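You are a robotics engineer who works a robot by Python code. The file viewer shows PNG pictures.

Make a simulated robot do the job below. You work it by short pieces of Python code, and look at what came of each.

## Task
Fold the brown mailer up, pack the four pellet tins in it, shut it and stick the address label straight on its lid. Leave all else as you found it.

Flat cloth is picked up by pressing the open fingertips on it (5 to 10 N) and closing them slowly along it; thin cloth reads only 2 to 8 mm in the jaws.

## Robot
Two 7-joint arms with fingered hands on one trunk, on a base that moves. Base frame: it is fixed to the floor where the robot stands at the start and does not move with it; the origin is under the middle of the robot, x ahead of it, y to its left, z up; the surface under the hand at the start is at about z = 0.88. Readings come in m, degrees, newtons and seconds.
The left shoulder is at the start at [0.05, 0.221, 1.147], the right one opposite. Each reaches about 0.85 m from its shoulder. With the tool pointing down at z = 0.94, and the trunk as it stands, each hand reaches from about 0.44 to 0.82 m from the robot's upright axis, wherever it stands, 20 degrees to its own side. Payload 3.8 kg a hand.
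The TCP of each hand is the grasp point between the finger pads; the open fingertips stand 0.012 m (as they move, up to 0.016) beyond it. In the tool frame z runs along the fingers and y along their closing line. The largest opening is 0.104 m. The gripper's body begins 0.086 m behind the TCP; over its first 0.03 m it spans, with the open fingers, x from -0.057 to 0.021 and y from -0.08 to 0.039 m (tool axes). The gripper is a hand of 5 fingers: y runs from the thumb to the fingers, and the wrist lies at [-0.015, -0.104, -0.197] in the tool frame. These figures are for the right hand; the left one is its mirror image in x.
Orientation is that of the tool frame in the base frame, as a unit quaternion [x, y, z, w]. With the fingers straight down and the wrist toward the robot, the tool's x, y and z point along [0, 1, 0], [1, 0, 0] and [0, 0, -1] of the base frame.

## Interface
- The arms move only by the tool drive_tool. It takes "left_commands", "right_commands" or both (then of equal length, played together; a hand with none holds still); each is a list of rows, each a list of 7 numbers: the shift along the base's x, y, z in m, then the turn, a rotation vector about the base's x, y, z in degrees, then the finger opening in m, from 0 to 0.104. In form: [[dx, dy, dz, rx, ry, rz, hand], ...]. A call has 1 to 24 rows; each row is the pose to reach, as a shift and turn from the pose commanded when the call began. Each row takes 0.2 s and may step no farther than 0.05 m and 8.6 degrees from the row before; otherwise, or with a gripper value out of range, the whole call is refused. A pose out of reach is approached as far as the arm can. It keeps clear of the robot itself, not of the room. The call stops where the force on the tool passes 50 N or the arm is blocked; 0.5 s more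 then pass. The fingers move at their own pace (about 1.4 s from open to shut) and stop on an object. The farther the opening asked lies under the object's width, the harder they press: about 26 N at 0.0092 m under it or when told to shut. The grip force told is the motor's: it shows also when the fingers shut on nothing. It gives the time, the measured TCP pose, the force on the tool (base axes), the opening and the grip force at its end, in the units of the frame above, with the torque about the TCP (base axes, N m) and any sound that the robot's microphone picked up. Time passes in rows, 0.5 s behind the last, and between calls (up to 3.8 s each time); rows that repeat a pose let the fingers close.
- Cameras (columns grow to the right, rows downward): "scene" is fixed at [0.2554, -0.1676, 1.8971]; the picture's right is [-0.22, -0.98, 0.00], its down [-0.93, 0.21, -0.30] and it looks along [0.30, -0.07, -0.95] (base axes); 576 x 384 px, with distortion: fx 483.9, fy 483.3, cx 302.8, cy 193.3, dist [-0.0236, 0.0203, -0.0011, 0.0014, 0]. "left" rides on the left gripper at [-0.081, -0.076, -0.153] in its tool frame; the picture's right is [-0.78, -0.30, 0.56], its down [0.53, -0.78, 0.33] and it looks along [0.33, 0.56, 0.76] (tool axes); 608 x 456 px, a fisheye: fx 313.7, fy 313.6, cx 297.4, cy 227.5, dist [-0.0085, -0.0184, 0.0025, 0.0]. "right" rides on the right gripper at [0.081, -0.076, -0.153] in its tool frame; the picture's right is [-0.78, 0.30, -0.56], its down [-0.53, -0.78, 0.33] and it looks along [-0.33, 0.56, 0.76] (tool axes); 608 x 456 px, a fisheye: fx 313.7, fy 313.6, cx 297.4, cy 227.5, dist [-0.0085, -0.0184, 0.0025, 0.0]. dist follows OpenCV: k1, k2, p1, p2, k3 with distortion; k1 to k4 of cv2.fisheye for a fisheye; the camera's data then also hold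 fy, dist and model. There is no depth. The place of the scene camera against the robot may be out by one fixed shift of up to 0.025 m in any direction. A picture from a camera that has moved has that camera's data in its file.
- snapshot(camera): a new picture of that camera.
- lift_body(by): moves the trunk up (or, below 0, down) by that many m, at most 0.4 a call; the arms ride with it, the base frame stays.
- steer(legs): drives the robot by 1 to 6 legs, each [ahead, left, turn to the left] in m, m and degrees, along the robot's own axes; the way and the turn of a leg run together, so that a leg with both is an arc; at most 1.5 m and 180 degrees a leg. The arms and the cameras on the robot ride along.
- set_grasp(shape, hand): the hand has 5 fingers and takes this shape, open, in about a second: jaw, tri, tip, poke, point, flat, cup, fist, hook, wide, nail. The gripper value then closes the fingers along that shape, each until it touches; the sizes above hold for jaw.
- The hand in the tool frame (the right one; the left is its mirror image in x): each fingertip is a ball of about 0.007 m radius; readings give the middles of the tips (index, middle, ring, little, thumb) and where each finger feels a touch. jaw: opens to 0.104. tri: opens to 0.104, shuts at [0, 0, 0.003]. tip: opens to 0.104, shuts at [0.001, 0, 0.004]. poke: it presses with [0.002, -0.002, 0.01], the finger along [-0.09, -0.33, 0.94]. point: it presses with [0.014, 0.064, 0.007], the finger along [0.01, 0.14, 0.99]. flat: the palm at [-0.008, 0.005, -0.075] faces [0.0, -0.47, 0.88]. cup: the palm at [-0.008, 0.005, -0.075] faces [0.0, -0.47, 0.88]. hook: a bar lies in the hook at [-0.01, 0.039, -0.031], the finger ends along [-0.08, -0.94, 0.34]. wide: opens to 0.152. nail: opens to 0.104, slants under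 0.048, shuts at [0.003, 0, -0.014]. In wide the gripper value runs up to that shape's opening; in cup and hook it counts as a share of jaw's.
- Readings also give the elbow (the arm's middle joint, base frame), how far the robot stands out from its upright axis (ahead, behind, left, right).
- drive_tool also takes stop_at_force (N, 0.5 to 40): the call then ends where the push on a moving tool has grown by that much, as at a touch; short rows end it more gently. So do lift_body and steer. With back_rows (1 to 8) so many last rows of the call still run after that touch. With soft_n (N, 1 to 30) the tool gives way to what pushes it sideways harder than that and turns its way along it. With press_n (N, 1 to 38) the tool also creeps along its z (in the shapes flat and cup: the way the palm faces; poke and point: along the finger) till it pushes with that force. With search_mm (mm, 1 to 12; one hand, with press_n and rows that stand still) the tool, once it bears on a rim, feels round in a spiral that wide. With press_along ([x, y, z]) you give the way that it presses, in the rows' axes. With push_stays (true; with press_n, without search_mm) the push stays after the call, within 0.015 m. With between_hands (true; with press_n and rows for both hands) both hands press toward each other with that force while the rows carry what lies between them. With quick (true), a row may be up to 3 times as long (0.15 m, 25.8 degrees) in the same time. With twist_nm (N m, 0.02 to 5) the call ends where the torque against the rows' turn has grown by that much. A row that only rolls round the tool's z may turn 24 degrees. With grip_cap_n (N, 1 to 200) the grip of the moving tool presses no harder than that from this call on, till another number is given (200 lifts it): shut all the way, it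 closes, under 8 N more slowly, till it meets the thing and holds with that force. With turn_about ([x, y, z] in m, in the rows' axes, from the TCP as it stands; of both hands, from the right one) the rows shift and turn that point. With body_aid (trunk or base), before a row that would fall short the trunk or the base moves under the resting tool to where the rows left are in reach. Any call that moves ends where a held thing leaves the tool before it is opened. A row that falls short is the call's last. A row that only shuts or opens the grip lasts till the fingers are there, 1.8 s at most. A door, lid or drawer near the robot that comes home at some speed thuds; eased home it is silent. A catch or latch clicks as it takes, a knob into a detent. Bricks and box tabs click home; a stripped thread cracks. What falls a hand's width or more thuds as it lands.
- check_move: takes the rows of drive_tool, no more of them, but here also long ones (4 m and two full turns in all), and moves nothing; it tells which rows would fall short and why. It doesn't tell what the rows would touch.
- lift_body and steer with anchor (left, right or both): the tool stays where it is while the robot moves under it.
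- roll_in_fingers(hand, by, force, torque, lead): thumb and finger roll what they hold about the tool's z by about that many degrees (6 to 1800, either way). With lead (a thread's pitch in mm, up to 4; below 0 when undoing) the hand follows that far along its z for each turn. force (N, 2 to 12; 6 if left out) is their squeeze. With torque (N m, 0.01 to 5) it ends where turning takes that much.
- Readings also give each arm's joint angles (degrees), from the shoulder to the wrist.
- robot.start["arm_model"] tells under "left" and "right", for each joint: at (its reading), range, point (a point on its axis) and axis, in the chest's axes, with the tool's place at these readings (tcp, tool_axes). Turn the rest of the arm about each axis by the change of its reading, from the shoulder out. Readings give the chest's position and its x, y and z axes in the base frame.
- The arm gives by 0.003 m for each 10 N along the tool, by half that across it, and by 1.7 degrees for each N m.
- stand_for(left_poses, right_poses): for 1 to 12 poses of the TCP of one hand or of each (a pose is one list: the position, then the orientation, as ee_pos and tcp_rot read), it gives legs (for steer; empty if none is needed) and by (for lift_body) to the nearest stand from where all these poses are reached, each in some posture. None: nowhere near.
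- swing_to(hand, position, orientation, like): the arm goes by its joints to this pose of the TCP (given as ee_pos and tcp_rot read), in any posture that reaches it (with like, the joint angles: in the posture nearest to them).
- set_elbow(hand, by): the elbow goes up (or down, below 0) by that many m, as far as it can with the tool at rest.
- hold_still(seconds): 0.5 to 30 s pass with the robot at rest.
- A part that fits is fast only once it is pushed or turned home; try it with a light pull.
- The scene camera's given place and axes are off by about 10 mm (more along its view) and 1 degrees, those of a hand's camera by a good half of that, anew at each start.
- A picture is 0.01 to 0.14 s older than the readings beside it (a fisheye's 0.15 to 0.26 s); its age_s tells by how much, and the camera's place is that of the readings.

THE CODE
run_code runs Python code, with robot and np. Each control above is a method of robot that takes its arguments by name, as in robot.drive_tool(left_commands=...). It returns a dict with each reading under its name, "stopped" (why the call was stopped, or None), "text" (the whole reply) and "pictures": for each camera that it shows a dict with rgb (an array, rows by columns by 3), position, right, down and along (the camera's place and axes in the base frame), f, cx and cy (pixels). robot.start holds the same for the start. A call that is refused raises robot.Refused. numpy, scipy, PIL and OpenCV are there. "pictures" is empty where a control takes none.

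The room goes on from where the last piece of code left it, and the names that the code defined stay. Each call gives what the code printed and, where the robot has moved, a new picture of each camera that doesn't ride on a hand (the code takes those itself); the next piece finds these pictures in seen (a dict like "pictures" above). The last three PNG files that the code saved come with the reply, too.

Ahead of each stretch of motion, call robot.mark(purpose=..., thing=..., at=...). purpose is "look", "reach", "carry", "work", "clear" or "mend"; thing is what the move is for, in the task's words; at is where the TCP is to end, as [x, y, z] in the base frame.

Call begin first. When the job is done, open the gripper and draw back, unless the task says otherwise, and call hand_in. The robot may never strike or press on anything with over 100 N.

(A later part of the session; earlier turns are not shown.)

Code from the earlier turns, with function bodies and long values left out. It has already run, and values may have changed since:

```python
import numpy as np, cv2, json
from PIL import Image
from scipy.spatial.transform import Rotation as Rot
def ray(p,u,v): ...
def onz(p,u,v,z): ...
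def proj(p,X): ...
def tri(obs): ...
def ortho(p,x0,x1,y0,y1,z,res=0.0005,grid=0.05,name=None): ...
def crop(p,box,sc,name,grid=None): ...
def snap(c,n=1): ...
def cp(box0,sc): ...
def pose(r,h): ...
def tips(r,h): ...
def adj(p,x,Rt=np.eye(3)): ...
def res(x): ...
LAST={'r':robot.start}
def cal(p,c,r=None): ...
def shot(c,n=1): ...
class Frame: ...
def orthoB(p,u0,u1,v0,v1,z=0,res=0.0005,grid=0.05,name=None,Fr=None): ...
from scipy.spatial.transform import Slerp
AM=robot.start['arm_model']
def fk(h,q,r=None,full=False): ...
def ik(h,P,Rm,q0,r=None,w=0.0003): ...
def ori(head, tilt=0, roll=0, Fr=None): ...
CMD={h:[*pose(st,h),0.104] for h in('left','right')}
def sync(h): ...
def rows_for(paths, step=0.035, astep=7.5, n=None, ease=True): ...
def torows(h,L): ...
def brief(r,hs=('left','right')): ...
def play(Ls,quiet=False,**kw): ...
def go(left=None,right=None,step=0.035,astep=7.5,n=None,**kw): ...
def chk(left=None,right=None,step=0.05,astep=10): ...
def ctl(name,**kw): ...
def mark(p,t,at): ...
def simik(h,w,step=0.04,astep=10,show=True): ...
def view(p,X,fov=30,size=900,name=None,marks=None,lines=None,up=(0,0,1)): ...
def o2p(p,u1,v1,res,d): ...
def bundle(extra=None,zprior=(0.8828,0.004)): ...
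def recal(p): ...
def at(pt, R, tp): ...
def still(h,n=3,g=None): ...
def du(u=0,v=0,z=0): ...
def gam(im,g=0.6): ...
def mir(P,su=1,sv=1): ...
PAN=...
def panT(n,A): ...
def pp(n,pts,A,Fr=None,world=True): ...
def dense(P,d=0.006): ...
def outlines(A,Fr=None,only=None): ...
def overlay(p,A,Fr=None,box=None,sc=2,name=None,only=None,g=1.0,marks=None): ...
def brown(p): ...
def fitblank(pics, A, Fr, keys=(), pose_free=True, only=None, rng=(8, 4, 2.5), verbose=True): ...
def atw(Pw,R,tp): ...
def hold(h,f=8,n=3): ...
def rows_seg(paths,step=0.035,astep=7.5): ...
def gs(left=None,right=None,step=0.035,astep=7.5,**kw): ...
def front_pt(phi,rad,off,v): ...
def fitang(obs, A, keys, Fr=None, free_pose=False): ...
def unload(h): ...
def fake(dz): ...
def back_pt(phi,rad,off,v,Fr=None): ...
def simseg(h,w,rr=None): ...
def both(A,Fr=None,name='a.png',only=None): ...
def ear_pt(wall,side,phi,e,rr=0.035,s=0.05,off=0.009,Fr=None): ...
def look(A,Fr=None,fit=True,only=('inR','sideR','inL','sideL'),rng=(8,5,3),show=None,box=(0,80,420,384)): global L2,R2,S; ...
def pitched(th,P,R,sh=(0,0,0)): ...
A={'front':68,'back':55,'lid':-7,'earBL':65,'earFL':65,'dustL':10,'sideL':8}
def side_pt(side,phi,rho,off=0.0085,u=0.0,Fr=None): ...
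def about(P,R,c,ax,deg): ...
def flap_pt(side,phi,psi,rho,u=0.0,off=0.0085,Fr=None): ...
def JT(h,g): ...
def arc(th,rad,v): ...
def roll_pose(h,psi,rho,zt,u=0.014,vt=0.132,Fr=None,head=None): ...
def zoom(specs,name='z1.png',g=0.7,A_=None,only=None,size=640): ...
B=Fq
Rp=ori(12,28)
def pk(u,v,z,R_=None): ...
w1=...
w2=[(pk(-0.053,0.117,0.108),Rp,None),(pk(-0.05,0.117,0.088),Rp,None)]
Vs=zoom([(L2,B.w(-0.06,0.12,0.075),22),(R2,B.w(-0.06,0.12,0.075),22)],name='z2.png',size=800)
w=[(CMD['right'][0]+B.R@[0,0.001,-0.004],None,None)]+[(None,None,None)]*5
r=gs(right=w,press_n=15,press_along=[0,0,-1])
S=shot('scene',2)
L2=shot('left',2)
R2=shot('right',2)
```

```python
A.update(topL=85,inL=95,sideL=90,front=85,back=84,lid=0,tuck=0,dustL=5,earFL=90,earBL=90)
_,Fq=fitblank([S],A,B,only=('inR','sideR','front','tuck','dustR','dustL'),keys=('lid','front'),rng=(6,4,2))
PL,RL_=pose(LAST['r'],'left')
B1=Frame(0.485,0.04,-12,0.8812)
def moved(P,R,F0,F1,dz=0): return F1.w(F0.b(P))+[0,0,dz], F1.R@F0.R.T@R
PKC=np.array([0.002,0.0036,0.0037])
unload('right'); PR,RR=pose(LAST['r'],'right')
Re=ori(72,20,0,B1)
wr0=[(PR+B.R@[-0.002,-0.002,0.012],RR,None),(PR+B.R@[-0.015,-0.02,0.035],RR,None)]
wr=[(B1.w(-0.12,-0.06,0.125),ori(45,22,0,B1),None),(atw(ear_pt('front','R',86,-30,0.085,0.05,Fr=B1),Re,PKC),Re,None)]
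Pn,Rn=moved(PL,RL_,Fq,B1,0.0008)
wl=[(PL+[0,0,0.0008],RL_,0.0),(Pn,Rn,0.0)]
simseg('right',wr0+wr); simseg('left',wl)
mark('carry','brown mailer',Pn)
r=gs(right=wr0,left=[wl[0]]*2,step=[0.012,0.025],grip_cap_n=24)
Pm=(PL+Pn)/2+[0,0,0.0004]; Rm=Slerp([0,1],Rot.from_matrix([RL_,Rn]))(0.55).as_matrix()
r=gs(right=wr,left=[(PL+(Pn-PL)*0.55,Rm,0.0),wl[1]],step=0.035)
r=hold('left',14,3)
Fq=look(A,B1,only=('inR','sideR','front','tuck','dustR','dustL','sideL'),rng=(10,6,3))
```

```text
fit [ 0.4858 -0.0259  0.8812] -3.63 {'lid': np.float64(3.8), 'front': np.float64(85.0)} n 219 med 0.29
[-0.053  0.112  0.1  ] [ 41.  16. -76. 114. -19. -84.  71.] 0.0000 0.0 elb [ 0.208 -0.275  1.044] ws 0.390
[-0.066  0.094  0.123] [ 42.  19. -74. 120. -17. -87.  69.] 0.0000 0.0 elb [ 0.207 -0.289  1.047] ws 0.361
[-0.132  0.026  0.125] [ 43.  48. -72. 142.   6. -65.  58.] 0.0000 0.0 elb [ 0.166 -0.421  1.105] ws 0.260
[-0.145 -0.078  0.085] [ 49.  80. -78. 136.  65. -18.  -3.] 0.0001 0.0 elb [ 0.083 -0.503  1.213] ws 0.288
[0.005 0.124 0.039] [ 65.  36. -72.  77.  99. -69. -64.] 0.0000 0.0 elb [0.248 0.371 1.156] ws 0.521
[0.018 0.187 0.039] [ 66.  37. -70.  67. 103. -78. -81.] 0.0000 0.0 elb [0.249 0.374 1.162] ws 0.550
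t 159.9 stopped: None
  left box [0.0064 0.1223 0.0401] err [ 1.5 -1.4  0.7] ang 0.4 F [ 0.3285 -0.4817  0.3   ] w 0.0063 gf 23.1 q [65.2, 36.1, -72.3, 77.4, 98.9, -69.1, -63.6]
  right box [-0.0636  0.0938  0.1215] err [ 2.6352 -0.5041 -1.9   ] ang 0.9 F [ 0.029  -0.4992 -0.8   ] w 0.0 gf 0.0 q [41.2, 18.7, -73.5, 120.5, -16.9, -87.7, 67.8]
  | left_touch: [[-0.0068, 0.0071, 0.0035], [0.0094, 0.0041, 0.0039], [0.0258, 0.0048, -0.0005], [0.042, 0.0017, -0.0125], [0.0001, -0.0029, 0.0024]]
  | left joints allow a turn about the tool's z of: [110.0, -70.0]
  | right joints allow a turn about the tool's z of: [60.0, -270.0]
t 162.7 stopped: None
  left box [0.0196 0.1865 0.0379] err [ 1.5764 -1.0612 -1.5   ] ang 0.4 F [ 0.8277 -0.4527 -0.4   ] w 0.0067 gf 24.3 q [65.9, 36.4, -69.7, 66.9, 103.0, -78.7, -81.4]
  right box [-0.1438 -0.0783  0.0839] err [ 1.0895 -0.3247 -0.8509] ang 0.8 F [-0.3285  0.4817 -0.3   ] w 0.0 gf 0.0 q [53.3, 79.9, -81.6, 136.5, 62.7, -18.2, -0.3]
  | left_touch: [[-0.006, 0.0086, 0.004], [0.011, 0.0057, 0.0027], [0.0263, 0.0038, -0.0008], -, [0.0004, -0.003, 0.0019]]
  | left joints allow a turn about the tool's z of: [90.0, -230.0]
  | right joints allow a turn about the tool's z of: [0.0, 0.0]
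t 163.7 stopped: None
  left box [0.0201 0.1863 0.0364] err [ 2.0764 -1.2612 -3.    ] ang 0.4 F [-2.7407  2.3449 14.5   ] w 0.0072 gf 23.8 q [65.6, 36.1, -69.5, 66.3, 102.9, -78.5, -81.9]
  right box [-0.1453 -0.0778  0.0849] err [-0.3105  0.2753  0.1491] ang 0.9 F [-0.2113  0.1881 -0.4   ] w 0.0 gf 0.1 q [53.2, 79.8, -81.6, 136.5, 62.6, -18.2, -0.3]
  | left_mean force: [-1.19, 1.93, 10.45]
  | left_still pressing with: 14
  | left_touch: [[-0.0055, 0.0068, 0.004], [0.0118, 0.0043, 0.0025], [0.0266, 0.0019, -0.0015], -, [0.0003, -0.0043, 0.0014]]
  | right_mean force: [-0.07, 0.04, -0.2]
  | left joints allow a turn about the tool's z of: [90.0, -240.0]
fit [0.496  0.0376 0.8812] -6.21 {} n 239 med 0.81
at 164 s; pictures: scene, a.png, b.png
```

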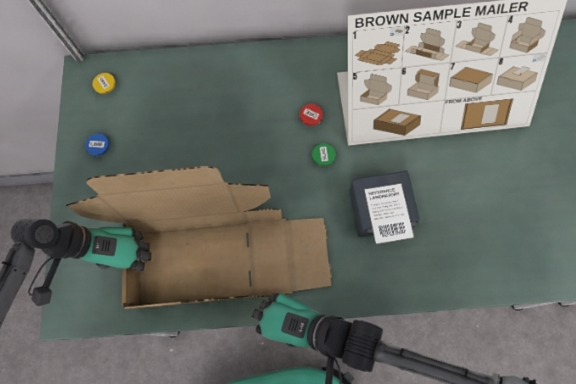

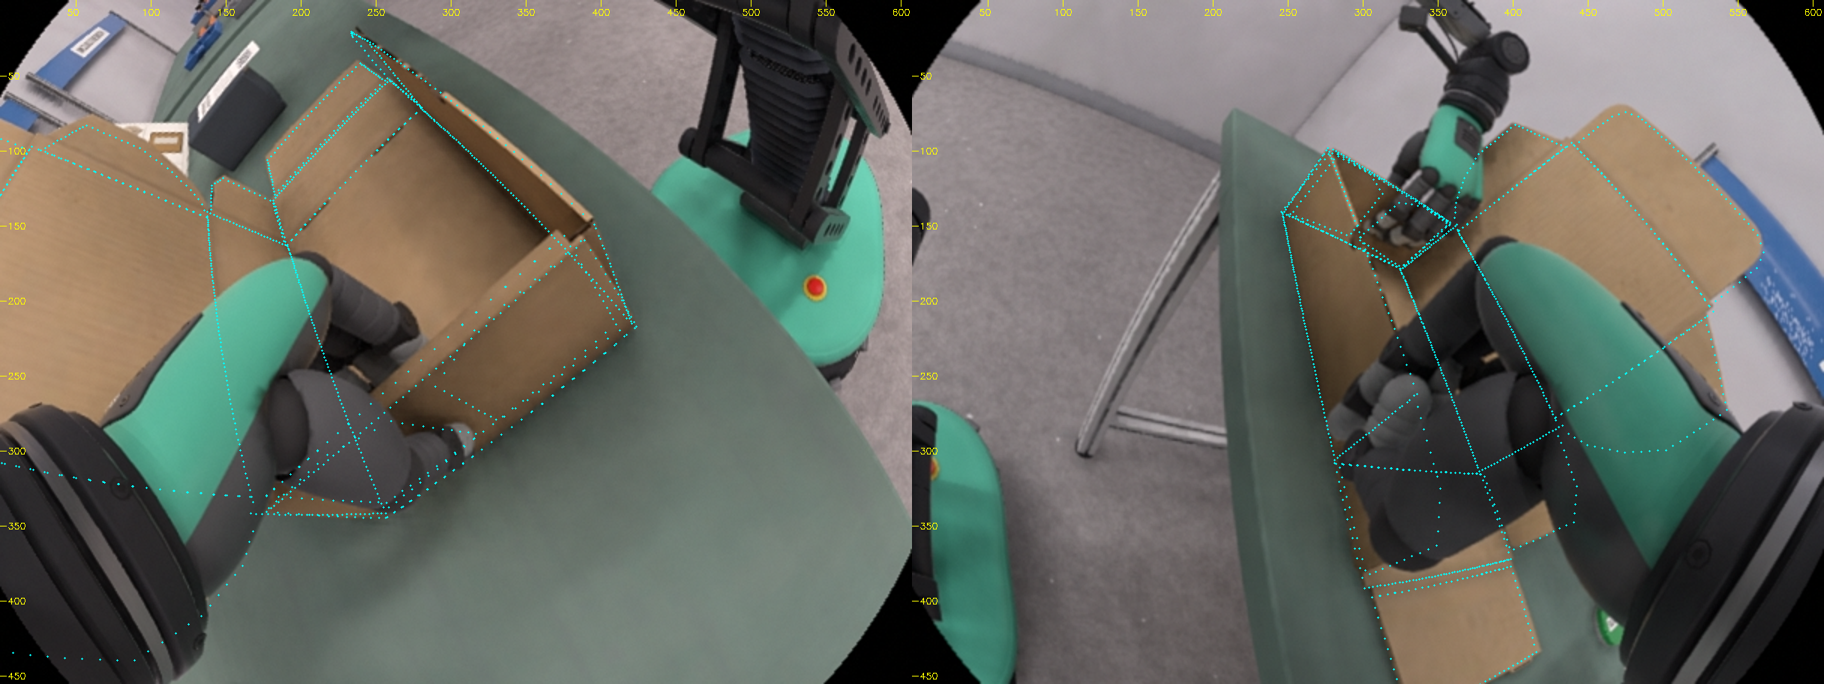

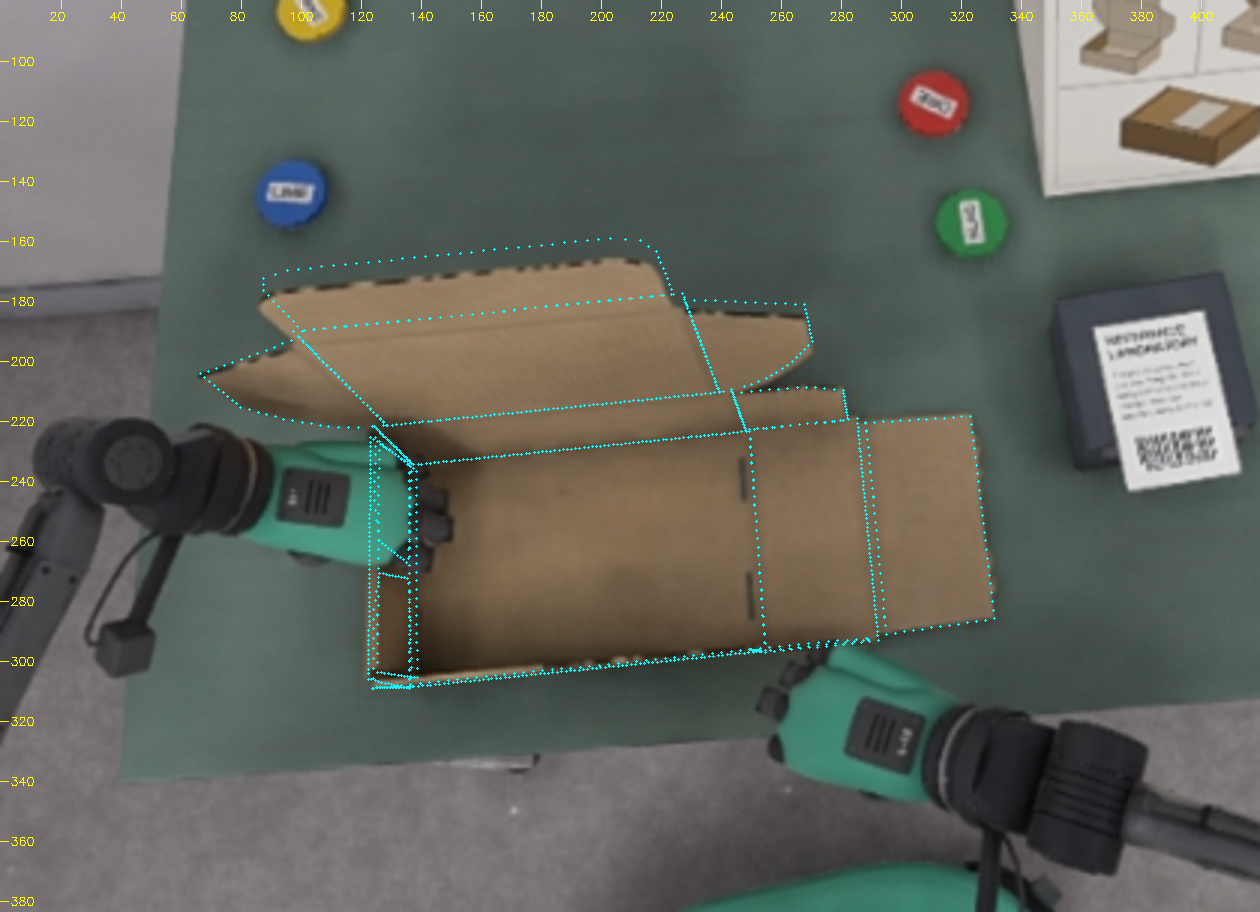

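```python
Aq,Fq=fitblank([S,L2,R2],dict(A,lid=4),Fq,only=('inR','sideR','front','tuck','dustR','dustL','sideL','earBR','earFR'),keys=('lid','front','back'),rng=(5,3,2))
B=Fq; A.update(lid=Aq['lid'],front=Aq['front'],back=Aq['back'])
print(PAN['earFR'][3], [ (j['range']) for j in (AM['right']['joints'] if 'joints' in AM['right'] else [])])
def ew(wall,phi,e,rr,s,hd,tl):
    R_=ori(hd,tl); return (atw(ear_pt(wall,'R',phi,e,rr,s),R_,PKC),R_,None)
wf=[ew('front',85,e,rr,0.046,hd,20) for e,rr,hd in [(-14,0.060,60),(10,0.059,60),(35,0.059,62),(60,0.059,64),(85,0.059,66),(105,0.059,68),(122,0.059,70),(137,0.059,70)]]
wb=[(atw(B.w(-0.02,-0.11,0.095),ori(70,22),PKC),ori(70,22),None),(atw(B.w(0.02,-0.19,0.10),ori(80,38),PKC),ori(80,38),None),(atw(B.w(0.075,-0.225,0.08),ori(88,52),PKC),ori(88,52),None),(atw(B.w(0.103,-0.205,0.06),ori(90,55),PKC),ori(90,55),None)]
wb2=[ew('back',84,e,rr,s,hd,tl) for e,rr,s,hd,tl in [(-8,0.05,0.056,90,55),(15,0.05,0.055,86,53),(40,0.052,0.054,78,48),(65,0.055,0.052,68,40),(90,0.058,0.05,56,32),(108,0.059,0.048,48,27),(124,0.059,0.047,42,24),(137,0.059,0.047,38,22)]]
simseg('right',wf+wb+wb2); chk(right=wf+wb+wb2);
```

```text
fit [0.496  0.0372 0.8812] -6.35 {'lid': np.float64(4.1), 'front': np.float64(84.2), 'back': np.float64(83.0)} n 483 med 0.31
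[(-0.082, -0.121), (-0.082, -0.192), (-0.085, -0.1953), (-0.1392, -0.1953), (-0.152, -0.171), (-0.155, -0.121)] []
[-0.105 -0.168  0.06 ] [ 50.  77. -80. 129.  57. -15.   6.] 0.0000 0.0 elb [ 0.091 -0.499  1.205] ws 0.322
[-0.086 -0.173  0.061] [ 53.  76. -81. 126.  67. -15.  -3.] 0.0000 0.0 elb [ 0.099 -0.497  1.205] ws 0.338
[-0.066 -0.169  0.063] [ 55.  73. -81. 121.  82. -17. -17.] 0.0000 0.0 elb [ 0.113 -0.491  1.199] ws 0.359
[-0.049 -0.157  0.064] [ 57.  69. -80. 117.  88. -19. -24.] 0.0000 0.0 elb [ 0.13  -0.483  1.19 ] ws 0.377
[-0.039 -0.139  0.065] [ 58.  65. -80. 113.  90. -22. -26.] 0.0000 0.0 elb [ 0.146 -0.472  1.182] ws 0.391
[-0.037 -0.123  0.065] [ 58.  62. -79. 112.  91. -23. -28.] 0.0000 0.0 elb [ 0.158 -0.464  1.176] ws 0.398
[-0.04  -0.109  0.065] [ 59.  59. -80. 111.  92. -24. -29.] 0.0000 0.0 elb [ 0.166 -0.457  1.172] ws 0.402
[-0.046 -0.099  0.064] [ 59.  58. -80. 112.  87. -24. -24.] 0.0000 0.0 elb [ 0.17  -0.454  1.17 ] ws 0.398
[-0.02  -0.115  0.097] [ 59.  60. -75. 109.  99. -27. -34.] 0.0000 0.0 elb [ 0.166 -0.459  1.176] ws 0.408
[ 0.021 -0.195  0.101] [ 36.  55. -45.  86. 138. -53. -87.] 0.0000 0.0 elb [ 0.14  -0.449  1.123] ws 0.493
[ 0.077 -0.23   0.079] [  50.   33.  -43.   36.  143.  -88. -106.] 0.0001 0.0 elb [ 0.224 -0.362  1.109] ws 0.608
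[ 0.105 -0.21   0.059] [  60.   21.  -45.   11.  141.  -94. -115.] 0.0122 3.9 elb [ 0.266 -0.305  1.13 ] ws 0.623
[ 0.103 -0.18   0.047] [  59.   18.  -45.   11.  141.  -92. -116.] 0.0116 3.7 elb [ 0.267 -0.291  1.125] ws 0.623
[ 0.08  -0.182  0.05 ] [  49.   27.  -43.   33.  143.  -83. -110.] 0.0000 0.0 elb [ 0.23  -0.335  1.095] ws 0.611
[ 0.058 -0.174  0.054] [  35.   40.  -42.   66.  143.  -59. -101.] 0.0000 0.0 elb [ 0.166 -0.395  1.078] ws 0.552
[ 0.042 -0.157  0.06 ] [ 32.  50. -47.  88. 137. -35. -88.] 0.0000 0.0 elb [ 0.137 -0.432  1.097] ws 0.488
[ 0.034 -0.135  0.064] [ 62.  60. -88. 102. 138.  -4. -70.] 0.0000 0.0 elb [ 0.169 -0.458  1.177] ws 0.436
[ 0.035 -0.12   0.065] [  87.   54. -116.  107.  162.   13.  -78.] 0.0000 0.0 elb [ 0.21  -0.442  1.234] ws 0.418
[ 0.039 -0.107  0.065] [ 103.   43. -135.  108.  163.   24.  -62.] 0.0000 0.0 elb [ 0.246 -0.405  1.286] ws 0.413
[ 0.044 -0.097  0.065] [ 112.   31. -146.  107.  163.   30.  -46.] 0.0005 0.5 elb [ 0.27  -0.357  1.329] ws 0.416
right hand would fall short: row 9 (row 9: the arm is stretched; short by 0.02 m and 2.0 degrees; another posture of the arm reaches the last pose; with body_aid the robot looks for a place from which the rows are in reach)
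right fingertips at the last pose, as now bent (base frame): [[0.531, -0.062, 0.943], [0.517, -0.083, 0.987], [0.521, -0.1, 0.994], [0.524, -0.112, 0.999], [0.511, -0.069, 0.982]]
at 164 s; pictures: scene
```

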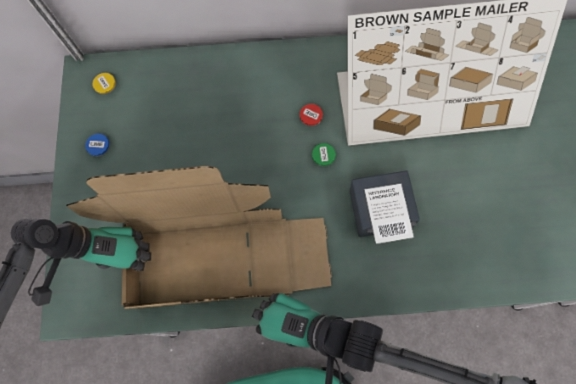

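```python
from matplotlib.path import Path as MPath
```

```text
Traceback (most recent call last):
  File "code93", line 1, in <module>
    from matplotlib.path import Path as MPath
ModuleNotFoundError: No module named 'matplotlib'
at 164 s; pictures: none, as the robot has not moved
```

```python
def chain(pts,rads,n=4):
    o=[]
    for i in range(len(pts)-1):
        for t in np.linspace(0,1,n,endpoint=False): o.append([*(np.array(pts[i])*(1-t)+np.array(pts[i+1])*t),rads[i]*(1-t)+rads[i+1]*t])
    o.append([*pts[-1],rads[-1]]); return o
MCP=[(0.011,0.027,-0.073),(-0.011,0.030,-0.071),(-0.030,0.027,-0.074),(-0.047,0.021,-0.079)]
def body():
    o=[]
    for m in MCP: o+=chain([m,(m[0]*0.7-0.004,-0.02,-0.105),(m[0]*0.4-0.009,-0.05,-0.135)],[0.011,0.016,0.025])
    o+=chain([(-0.015,-0.055,-0.14),(-0.015,-0.104,-0.197)],[0.035,0.04])
    o+=chain([(0.081,-0.076,-0.153),(0.085,-0.09,-0.175),(0.0,-0.085,-0.175)],[0.022,0.022,0.012])
    return o
def hand_model(shape,g=0.0,h='right'):
    o=body(); nm=['body']*len(o)
    def add(c,n): o.extend(c); nm.extend([n]*len(c))
    if shape=='poke':
        add(chain([(0.002,0.0036,0.0037),(0.004,0.011,-0.014),(0.007,0.024,-0.033)],[.007,.008,.009]),'tip')
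        add(chain([(0.007,0.024,-0.033),MCP[0]],[.009,.01]),'index')
        for m,t in zip(MCP[1:],[(-0.0092,-0.0033,-0.0423),(-0.0249,-0.0069,-0.0488),(-0.0383,-0.0092,-0.0561)]):
            add(chain([m,(t[0],t[1]+0.03,t[2]+0.013),(t[0],t[1]+0.008,t[2]+0.016),t],[.01,.009,.008,.007]),'fing')
        add(chain([(0.0127,-0.0004,-0.0374),(0.012,-0.022,-0.034),(0.006,-0.04,-0.06),(0.0,-0.04,-0.1)],[.008,.01,.014,.02]),'thumb')
    elif shape=='jaw':
        s=g/0.104
        for i,(m,t0,t1) in enumerate(zip(MCP,[(0.006,0.007,0.004),(-0.011,0.007,0.004),(-0.027,0.008,0),(-0.042,0.01,-0.012)],[(0.006,0.059,0.003),(-0.011,0.059,0.004),(-0.028,0.06,0),(-0.043,0.057,-0.019)])):
            t=np.array(t0)*(1-s)+np.array(t1)*s; pip=np.array([(t[0]+m[0])/2,0.036+0.028*s,-0.031-0.011*s])+[0,-0.004*(i==3),-0.01*(i==3)]
            add(chain([t,(t+pip)/2+[0,0.002,0.001]],[.007,.008]),'tip%d'%i); add(chain([(t+pip)/2+[0,0.002,0.001],pip,m],[.008,.009,.01]),'fing%d'%i)
        t=np.array([0,-0.008-0.052*s,0.003]); ip=np.array([0,-0.02-0.04*s,-0.016]); mp=np.array([0,-0.035-0.025*s,-0.045])
        add(chain([t,ip],[.007,.009]),'thtip'); add(chain([ip,mp,(0,-0.04,-0.095)],[.009,.012,.02]),'thumb')
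    elif shape=='flat':
        for i,(m,t) in enumerate(zip(MCP,[(.011,.092,-.020),(-.011,.106,-.020),(-.033,.097,-.024),(-.054,.073,-.033)])):
            t=np.array(t); mid=t*0.7+np.array(m)*0.3
            add(chain([t,mid],[.007,.008]),'tip%d'%i); add(chain([mid,m],[.008,.01]),'fing%d'%i)
        add(chain([(.040,.058,-.048),(0.035,0.02,-0.06),(0.015,-0.03,-0.095)],[.008,.011,.02]),'thumb')
    o=np.array(o)
    if h=='left': o[:,0]*=-1
    return o,np.array(nm)
def pan_dist(X,n,A_,Fr):
    R,t=panT(n,A_); Q=(Fr.b(X)-t)@R; poly=(np.array(PAN[n][3])*1e4).astype(np.float32)
    d=np.array([-cv2.pointPolygonTest(poly,(float(q[0]*1e4),float(q[1]*1e4)),True)/1e4 for q in Q])
    return np.hypot(np.maximum(d,0),Q[:,2]+0.001)-0.0012
def clear(w,shape,A_,h='right',Fr=None,skip=(),g=None,top=3,extra=None):
    Fr=Fr or B; P,R,gg=w; o,nm=hand_model(shape,(gg if gg is not None else 0) if g is None else g,h); X=P+o[:,:3]@R.T; out=[]
    for n in PAN:
        d=pan_dist(X,n,A_,Fr)-o[:,3]
        for s_ in skip:
            if s_[0]==n: d[np.char.startswith(nm,s_[1])]=1
        i=np.argmin(d); out.append((round(d[i]*1000),n,str(nm[i])))
    d=X[:,2]-o[:,3]-0.8795; i=np.argmin(d); out.append((round(d[i]*1000),'table',str(nm[i])))
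    for nme,(lo,hi) in {'disp':([0.477,-0.44,0.88],[0.595,-0.32,0.957]),'label':([0.44,-0.42,0.945],[0.5,-0.333,0.96]),'card':([0.68,-0.75,0.88],[0.9,-0.335,1.16]),**(extra or {})}.items():
        d=np.linalg.norm(X-np.clip(X,lo,hi),axis=1)-o[:,3]; i=np.argmin(d); out.append((round(d[i]*1000),nme,str(nm[i])))
    return sorted(out)[:top]
Af=dict(A,earFR=70)
for hd,tl in [(80,45),(70,45),(60,45),(70,35),(60,35),(50,45),(50,55),(60,55)]:
    w=ew('back',83,-10,0.052,0.057,hd,tl); q,e,a=ik('right',w[0],w[1],[50,33,-43,36,143,-88,-106]); pts=fk('right',q,None,full=True)[2]
    print(hd,tl,q.round(0),'%.3f ws %.3f'%(e,np.linalg.norm(pts[5]-pts[1])),clear(w,'poke',Af,skip=[('earBR','tip')]))
```

```text
80 45 [  48.   31.  -45.   43.  139.  -70. -103.] 0.000 ws 0.598 [(-1, 'disp', 'body'), (7, 'earBR', 'thumb'), (10, 'label', 'body')]
70 45 [ 39.  38. -42.  61. 140. -53. -99.] 0.000 ws 0.564 [(-4, 'label', 'body'), (-1, 'disp', 'body'), (6, 'earBR', 'thumb')]
60 45 [ 32.  42. -40.  74. 141. -37. -97.] 0.000 ws 0.532 [(-4, 'label', 'body'), (-1, 'disp', 'body'), (6, 'earBR', 'thumb')]
70 35 [ 44.  42. -49.  67. 131. -48. -86.] 0.000 ws 0.551 [(7, 'earBR', 'thumb'), (11, 'dustR', 'body'), (31, 'disp', 'body')]
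60 35 [ 41.  47. -52.  78. 132. -31. -80.] 0.000 ws 0.519 [(7, 'earBR', 'thumb'), (10, 'dustR', 'body'), (34, 'disp', 'body')]
50 45 [ 26.  45. -40.  84. 143. -21. -97.] 0.000 ws 0.502 [(3, 'label', 'body'), (7, 'earBR', 'thumb'), (14, 'disp', 'body')]
50 55 [  18.   34.  -25.   78.  146.  -32. -110.] 0.000 ws 0.520 [(-20, 'label', 'body'), (-1, 'disp', 'body'), (5, 'earBR', 'fing')]
60 55 [  27.   35.  -31.   67.  148.  -46. -109.] 0.000 ws 0.550 [(-40, 'label', 'body'), (-32, 'disp', 'body'), (5, 'earBR', 'thumb')]
at 164 s; pictures: none, as the robot has not moved
```

```python
def at_tip(u,v,z,hd,tl): R_=ori(hd,tl); return (atw(B.w(u,v,z),R_,PKC),R_,None)
EF=[(-14,0.060,62),(10,0.059,64),(35,0.059,66),(60,0.059,68),(85,0.059,68),(105,0.059,68),(122,0.059,68),(137,0.059,68)]
wf=[ew('front',84,e,rr,0.046,hd,20) for e,rr,hd in EF]
for (e,_,_),w in zip(EF,wf): print(e,clear(w,'poke',dict(A,earFR=max(e,0)),skip=[('earFR','tip')]))
wb=[at_tip(-0.028,-0.105,0.092,68,22),at_tip(0.01,-0.17,0.095,68,28),at_tip(0.065,-0.215,0.08,68,33),at_tip(0.098,-0.212,0.064,68,34),at_tip(0.106,-0.19,0.057,68,34)]
for w in wb: print('t',clear(w,'poke',Af))
EB=[(-8,0.054,0.056,68,34),(15,0.054,0.055,68,34),(40,0.055,0.054,68,33),(65,0.056,0.052,68,31),(90,0.058,0.05,66,28),(108,0.059,0.049,64,26),(124,0.059,0.048,62,24),(137,0.059,0.048,60,23)]
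wb2=[ew('back',83,*a) for a in EB]
for a,w in zip(EB,wb2): print(a[0],clear(w,'poke',dict(Af,earBR=max(a[0],0)),skip=[('earBR','tip')]))
simseg('right',wf+wb+wb2); chk(right=wf+wb+wb2);
```

```text
-14 [(10, 'earFR', 'fing'), (33, 'front', 'fing'), (52, 'table', 'tip')]
10 [(8, 'earFR', 'fing'), (34, 'front', 'tip'), (52, 'sideR', 'tip')]
35 [(10, 'earFR', 'fing'), (35, 'front', 'tip'), (53, 'sideR', 'tip')]
60 [(12, 'earFR', 'fing'), (37, 'front', 'tip'), (55, 'sideR', 'tip')]
85 [(14, 'earFR', 'fing'), (37, 'front', 'thumb'), (56, 'sideR', 'tip')]
105 [(16, 'earFR', 'fing'), (28, 'front', 'thumb'), (56, 'base', 'tip')]
122 [(15, 'earFR', 'thumb'), (18, 'front', 'thumb'), (56, 'base', 'tip')]
137 [(7, 'earFR', 'thumb'), (10, 'front', 'thumb'), (55, 'base', 'tip')]
t [(29, 'earFR', 'thumb'), (45, 'front', 'thumb'), (70, 'dustR', 'body')]
t [(36, 'earFR', 'tip'), (39, 'dustR', 'fing'), (74, 'earBR', 'tip')]
t [(28, 'earBR', 'tip'), (38, 'dustR', 'fing'), (59, 'disp', 'body')]
t [(12, 'earBR', 'tip'), (37, 'dustR', 'index'), (41, 'disp', 'body')]
t [(9, 'earBR', 'tip'), (18, 'dustR', 'body'), (39, 'disp', 'body')]
-8 [(9, 'dustR', 'body'), (9, 'earBR', 'thumb'), (37, 'disp', 'body')]
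15 [(12, 'earBR', 'thumb'), (13, 'dustR', 'body'), (40, 'disp', 'body')]
40 [(14, 'dustR', 'body'), (15, 'earBR', 'thumb'), (47, 'back', 'tip')]
65 [(9, 'dustR', 'fing'), (16, 'earBR', 'fing'), (41, 'earFR', 'thumb')]
90 [(9, 'dustR', 'body'), (15, 'earBR', 'fing'), (25, 'earFR', 'thumb')]
108 [(9, 'dustR', 'body'), (15, 'earBR', 'fing'), (21, 'lid', 'fing')]
124 [(4, 'dustR', 'body'), (9, 'lid', 'fing'), (13, 'earBR', 'fing')]
137 [(-1, 'dustR', 'body'), (0, 'lid', 'fing'), (12, 'earBR', 'fing')]
[-0.105 -0.168  0.06 ] [ 53.  77. -83. 128.  66. -14.  -3.] 0.0000 0.0 elb [ 0.093 -0.499  1.208] ws 0.326
[-0.086 -0.173  0.061] [ 54.  76. -82. 124.  86. -16. -23.] 0.0000 0.0 elb [ 0.101 -0.496  1.205] ws 0.347
[-0.066 -0.169  0.063] [ 54.  72. -79. 119.  96. -19. -33.] 0.0000 0.0 elb [ 0.114 -0.49   1.196] ws 0.368
[-0.05  -0.157  0.065] [ 55.  68. -78. 115. 100. -23. -37.] 0.0000 0.0 elb [ 0.131 -0.481  1.187] ws 0.386
[-0.04  -0.139  0.066] [ 57.  64. -78. 113.  96. -23. -32.] 0.0000 0.0 elb [ 0.147 -0.471  1.18 ] ws 0.395
[-0.039 -0.123  0.066] [ 58.  62. -79. 112.  91. -23. -27.] 0.0000 0.0 elb [ 0.157 -0.464  1.176] ws 0.397
[-0.042 -0.109  0.065] [ 58.  60. -80. 112.  86. -23. -22.] 0.0000 0.0 elb [ 0.164 -0.459  1.172] ws 0.396
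[-0.047 -0.099  0.065] [ 58.  59. -80. 113.  80. -23. -17.] 0.0000 0.0 elb [ 0.168 -0.455  1.169] ws 0.392
[-0.028 -0.11   0.094] [ 59.  60. -76. 112.  91. -25. -26.] 0.0000 0.0 elb [ 0.164 -0.461  1.176] ws 0.397
[ 0.01  -0.175  0.097] [ 43.  63. -57. 103. 120. -31. -60.] 0.0000 0.0 elb [ 0.131 -0.471  1.158] ws 0.434
[ 0.065 -0.22   0.081] [ 39.  56. -48.  84. 133. -43. -80.] 0.0000 0.0 elb [ 0.143 -0.45   1.129] ws 0.501
[ 0.098 -0.217  0.065] [ 42.  48. -48.  72. 132. -47. -84.] 0.0000 0.0 elb [ 0.17  -0.424  1.115] ws 0.537
[ 0.106 -0.195  0.058] [ 44.  45. -49.  69. 131. -46. -84.] 0.0000 0.0 elb [ 0.182 -0.41   1.11 ] ws 0.544
[ 0.102 -0.181  0.053] [ 44.  44. -50.  71. 130. -44. -83.] 0.0000 0.0 elb [ 0.183 -0.406  1.106] ws 0.541
[ 0.08  -0.182  0.055] [ 40.  48. -50.  78. 131. -41. -82.] 0.0000 0.0 elb [ 0.165 -0.422  1.108] ws 0.520
[ 0.058 -0.174  0.059] [ 39.  52. -52.  85. 129. -37. -78.] 0.0000 0.0 elb [ 0.153 -0.435  1.115] ws 0.496
[ 0.043 -0.157  0.062] [ 41.  53. -56.  91. 124. -33. -71.] 0.0000 0.0 elb [ 0.154 -0.44   1.123] ws 0.478
[ 0.036 -0.135  0.065] [ 47.  54. -63.  95. 114. -27. -57.] 0.0000 0.0 elb [ 0.164 -0.441  1.135] ws 0.462
[ 0.037 -0.12   0.066] [ 51.  53. -68.  97. 104. -24. -44.] 0.0000 0.0 elb [ 0.175 -0.438  1.143] ws 0.457
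[ 0.041 -0.107  0.066] [ 55.  51. -72.  97.  93. -23. -31.] 0.0000 0.0 elb [ 0.188 -0.431  1.147] ws 0.456
[ 0.047 -0.097  0.065] [ 57.  49. -73.  97.  85. -23. -21.] 0.0000 0.0 elb [ 0.195 -0.424  1.147] ws 0.458
every row is in reach
right fingertips at the last pose, as now bent (base frame): [[0.532, -0.062, 0.943], [0.527, -0.087, 0.988], [0.536, -0.102, 0.994], [0.543, -0.112, 0.999], [0.516, -0.077, 0.982]]
at 164 s; pictures: scene
```

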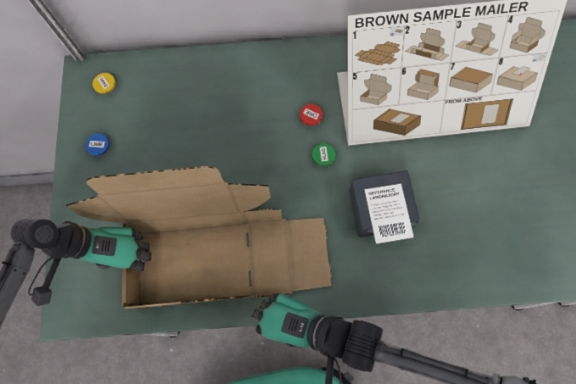

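```python
print(B.b(tips(LAST['r'],'right'))[0])
mark('work','brown mailer',wf[-1][0])
r=gs(right=wf,step=[0.025]+[0.021]*7)
print(B.b(tips(r,'right'))[0])
Fq=look(dict(A,earFR=137),B,fit=False)
def ew(wall,phi,e,rr,s,hd,tl,ro=0):
    R_=ori(hd,tl,ro); return (atw(ear_pt(wall,'R',phi,e,rr,s),R_,PKC),R_,None)
for ro in(-10,10): print(ro,clear(ew('back',83,137,0.059,0.048,58,23,ro),'poke',dict(Af,earBR=137),skip=[('earBR','tip')]))
```

```text
[-0.1449 -0.1483  0.0822]
t 166.0 stopped: None
  left box [0.0072 0.12   0.0389] err [ 0.3 -1.8  2.5] ang 0.5 F [ 4.1743  0.4642 13.    ] w 0.0073 gf 23.8 q [65.6, 36.2, -69.3, 66.6, 102.9, -78.1, -81.5]
  right box [-0.0456 -0.0987  0.066 ] err [ 1.6727 -0.3711  1.1103] ang 0.7 F [-0.8172  0.1104  0.1   ] w 0.0 gf 0.0 q [64.7, 59.4, -87.1, 114.2, 78.0, -20.7, -11.7]
  | left_still pressing with: 14
  | left_touch: [[-0.0077, 0.0085, 0.0038], [0.0093, 0.0029, 0.002], -, -, [-0.0003, -0.0041, 0.0025]]
  | right joints allow a turn about the tool's z of: [0.0, 0.0]
[-0.0463 -0.0944  0.0624]
-10 [(9, 'dustR', 'fing'), (9, 'lid', 'fing'), (14, 'earBR', 'fing')]
10 [(-11, 'dustR', 'body'), (-2, 'lid', 'fing'), (9, 'earBR', 'fing')]
at 166 s; pictures: scene, a.png, b.png
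```

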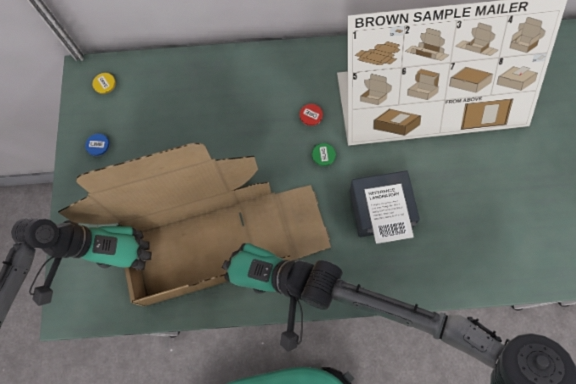

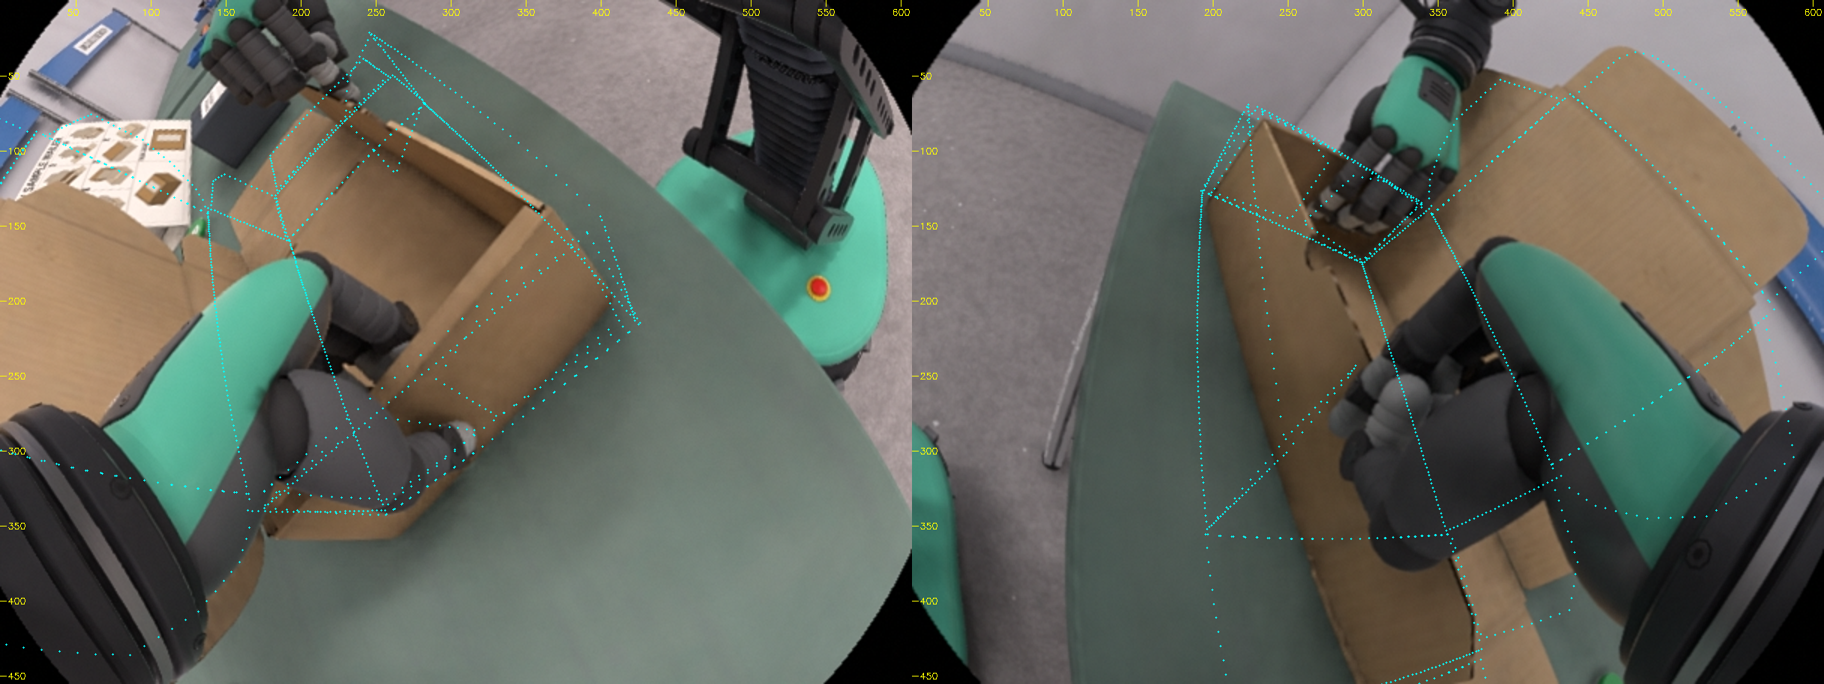

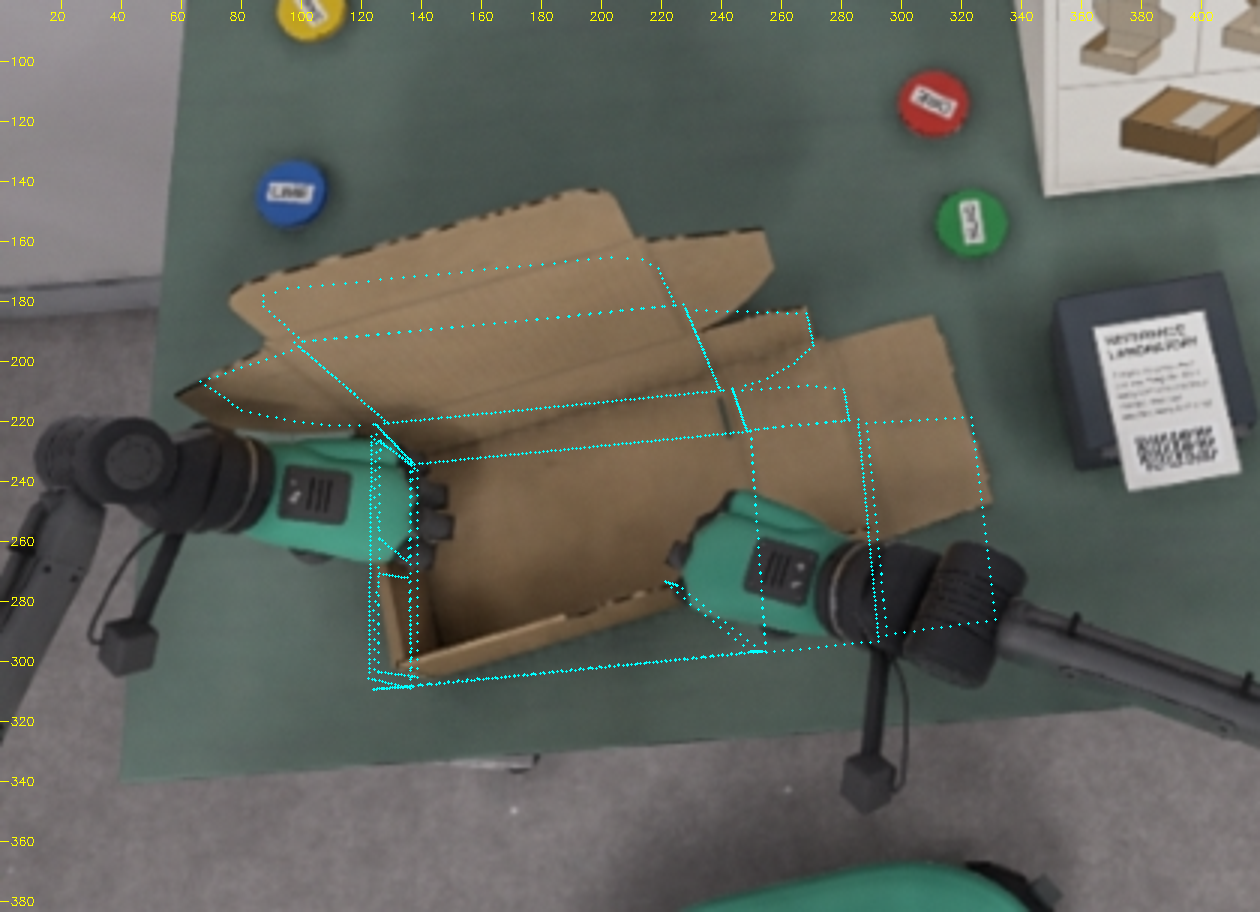

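```python
Fg=Frame(0.517,0.037,4,0.8812)
Aq,Fq=fitblank([S],dict(A,front=92,earFR=5),Fg,only=('inR','sideR','tuck','dustR','dustL','earBR'),keys=('lid',),rng=(10,6,3))
Aq,Fq=fitblank([S,L2,R2],Aq,Fq,only=('inR','sideR','front','tuck','dustR','dustL','sideL','earBR','earFR'),keys=('lid','front','back','earFR'),rng=(6,4,2))
both(Aq,Fq); overlay(S,Aq,Fq,box=(0,80,420,384),sc=3,name='b.png');
print(Fq.b(tips(LAST['r'],'right'))[0],Fq.b(tips(LAST['r'],'left')))
```

```text
fit [0.52   0.0334 0.8812] 5.30 {'lid': np.float64(3.5)} n 198 med 0.4
fit [0.521  0.0353 0.8812] 4.85 {'lid': np.float64(0.3), 'front': np.float64(87.9), 'back': np.float64(85.5), 'earFR': np.float64(5.0)} n 402 med 0.41
[-0.0884 -0.0797  0.0624] [[-0.0038  0.1112  0.0343]
 [ 0.0134  0.1094  0.0369]
 [ 0.0294  0.1053  0.0399]
 [ 0.0429  0.1     0.0516]
 [ 0.0059  0.1283  0.0373]]
at 166 s; pictures: a.png, b.png
```

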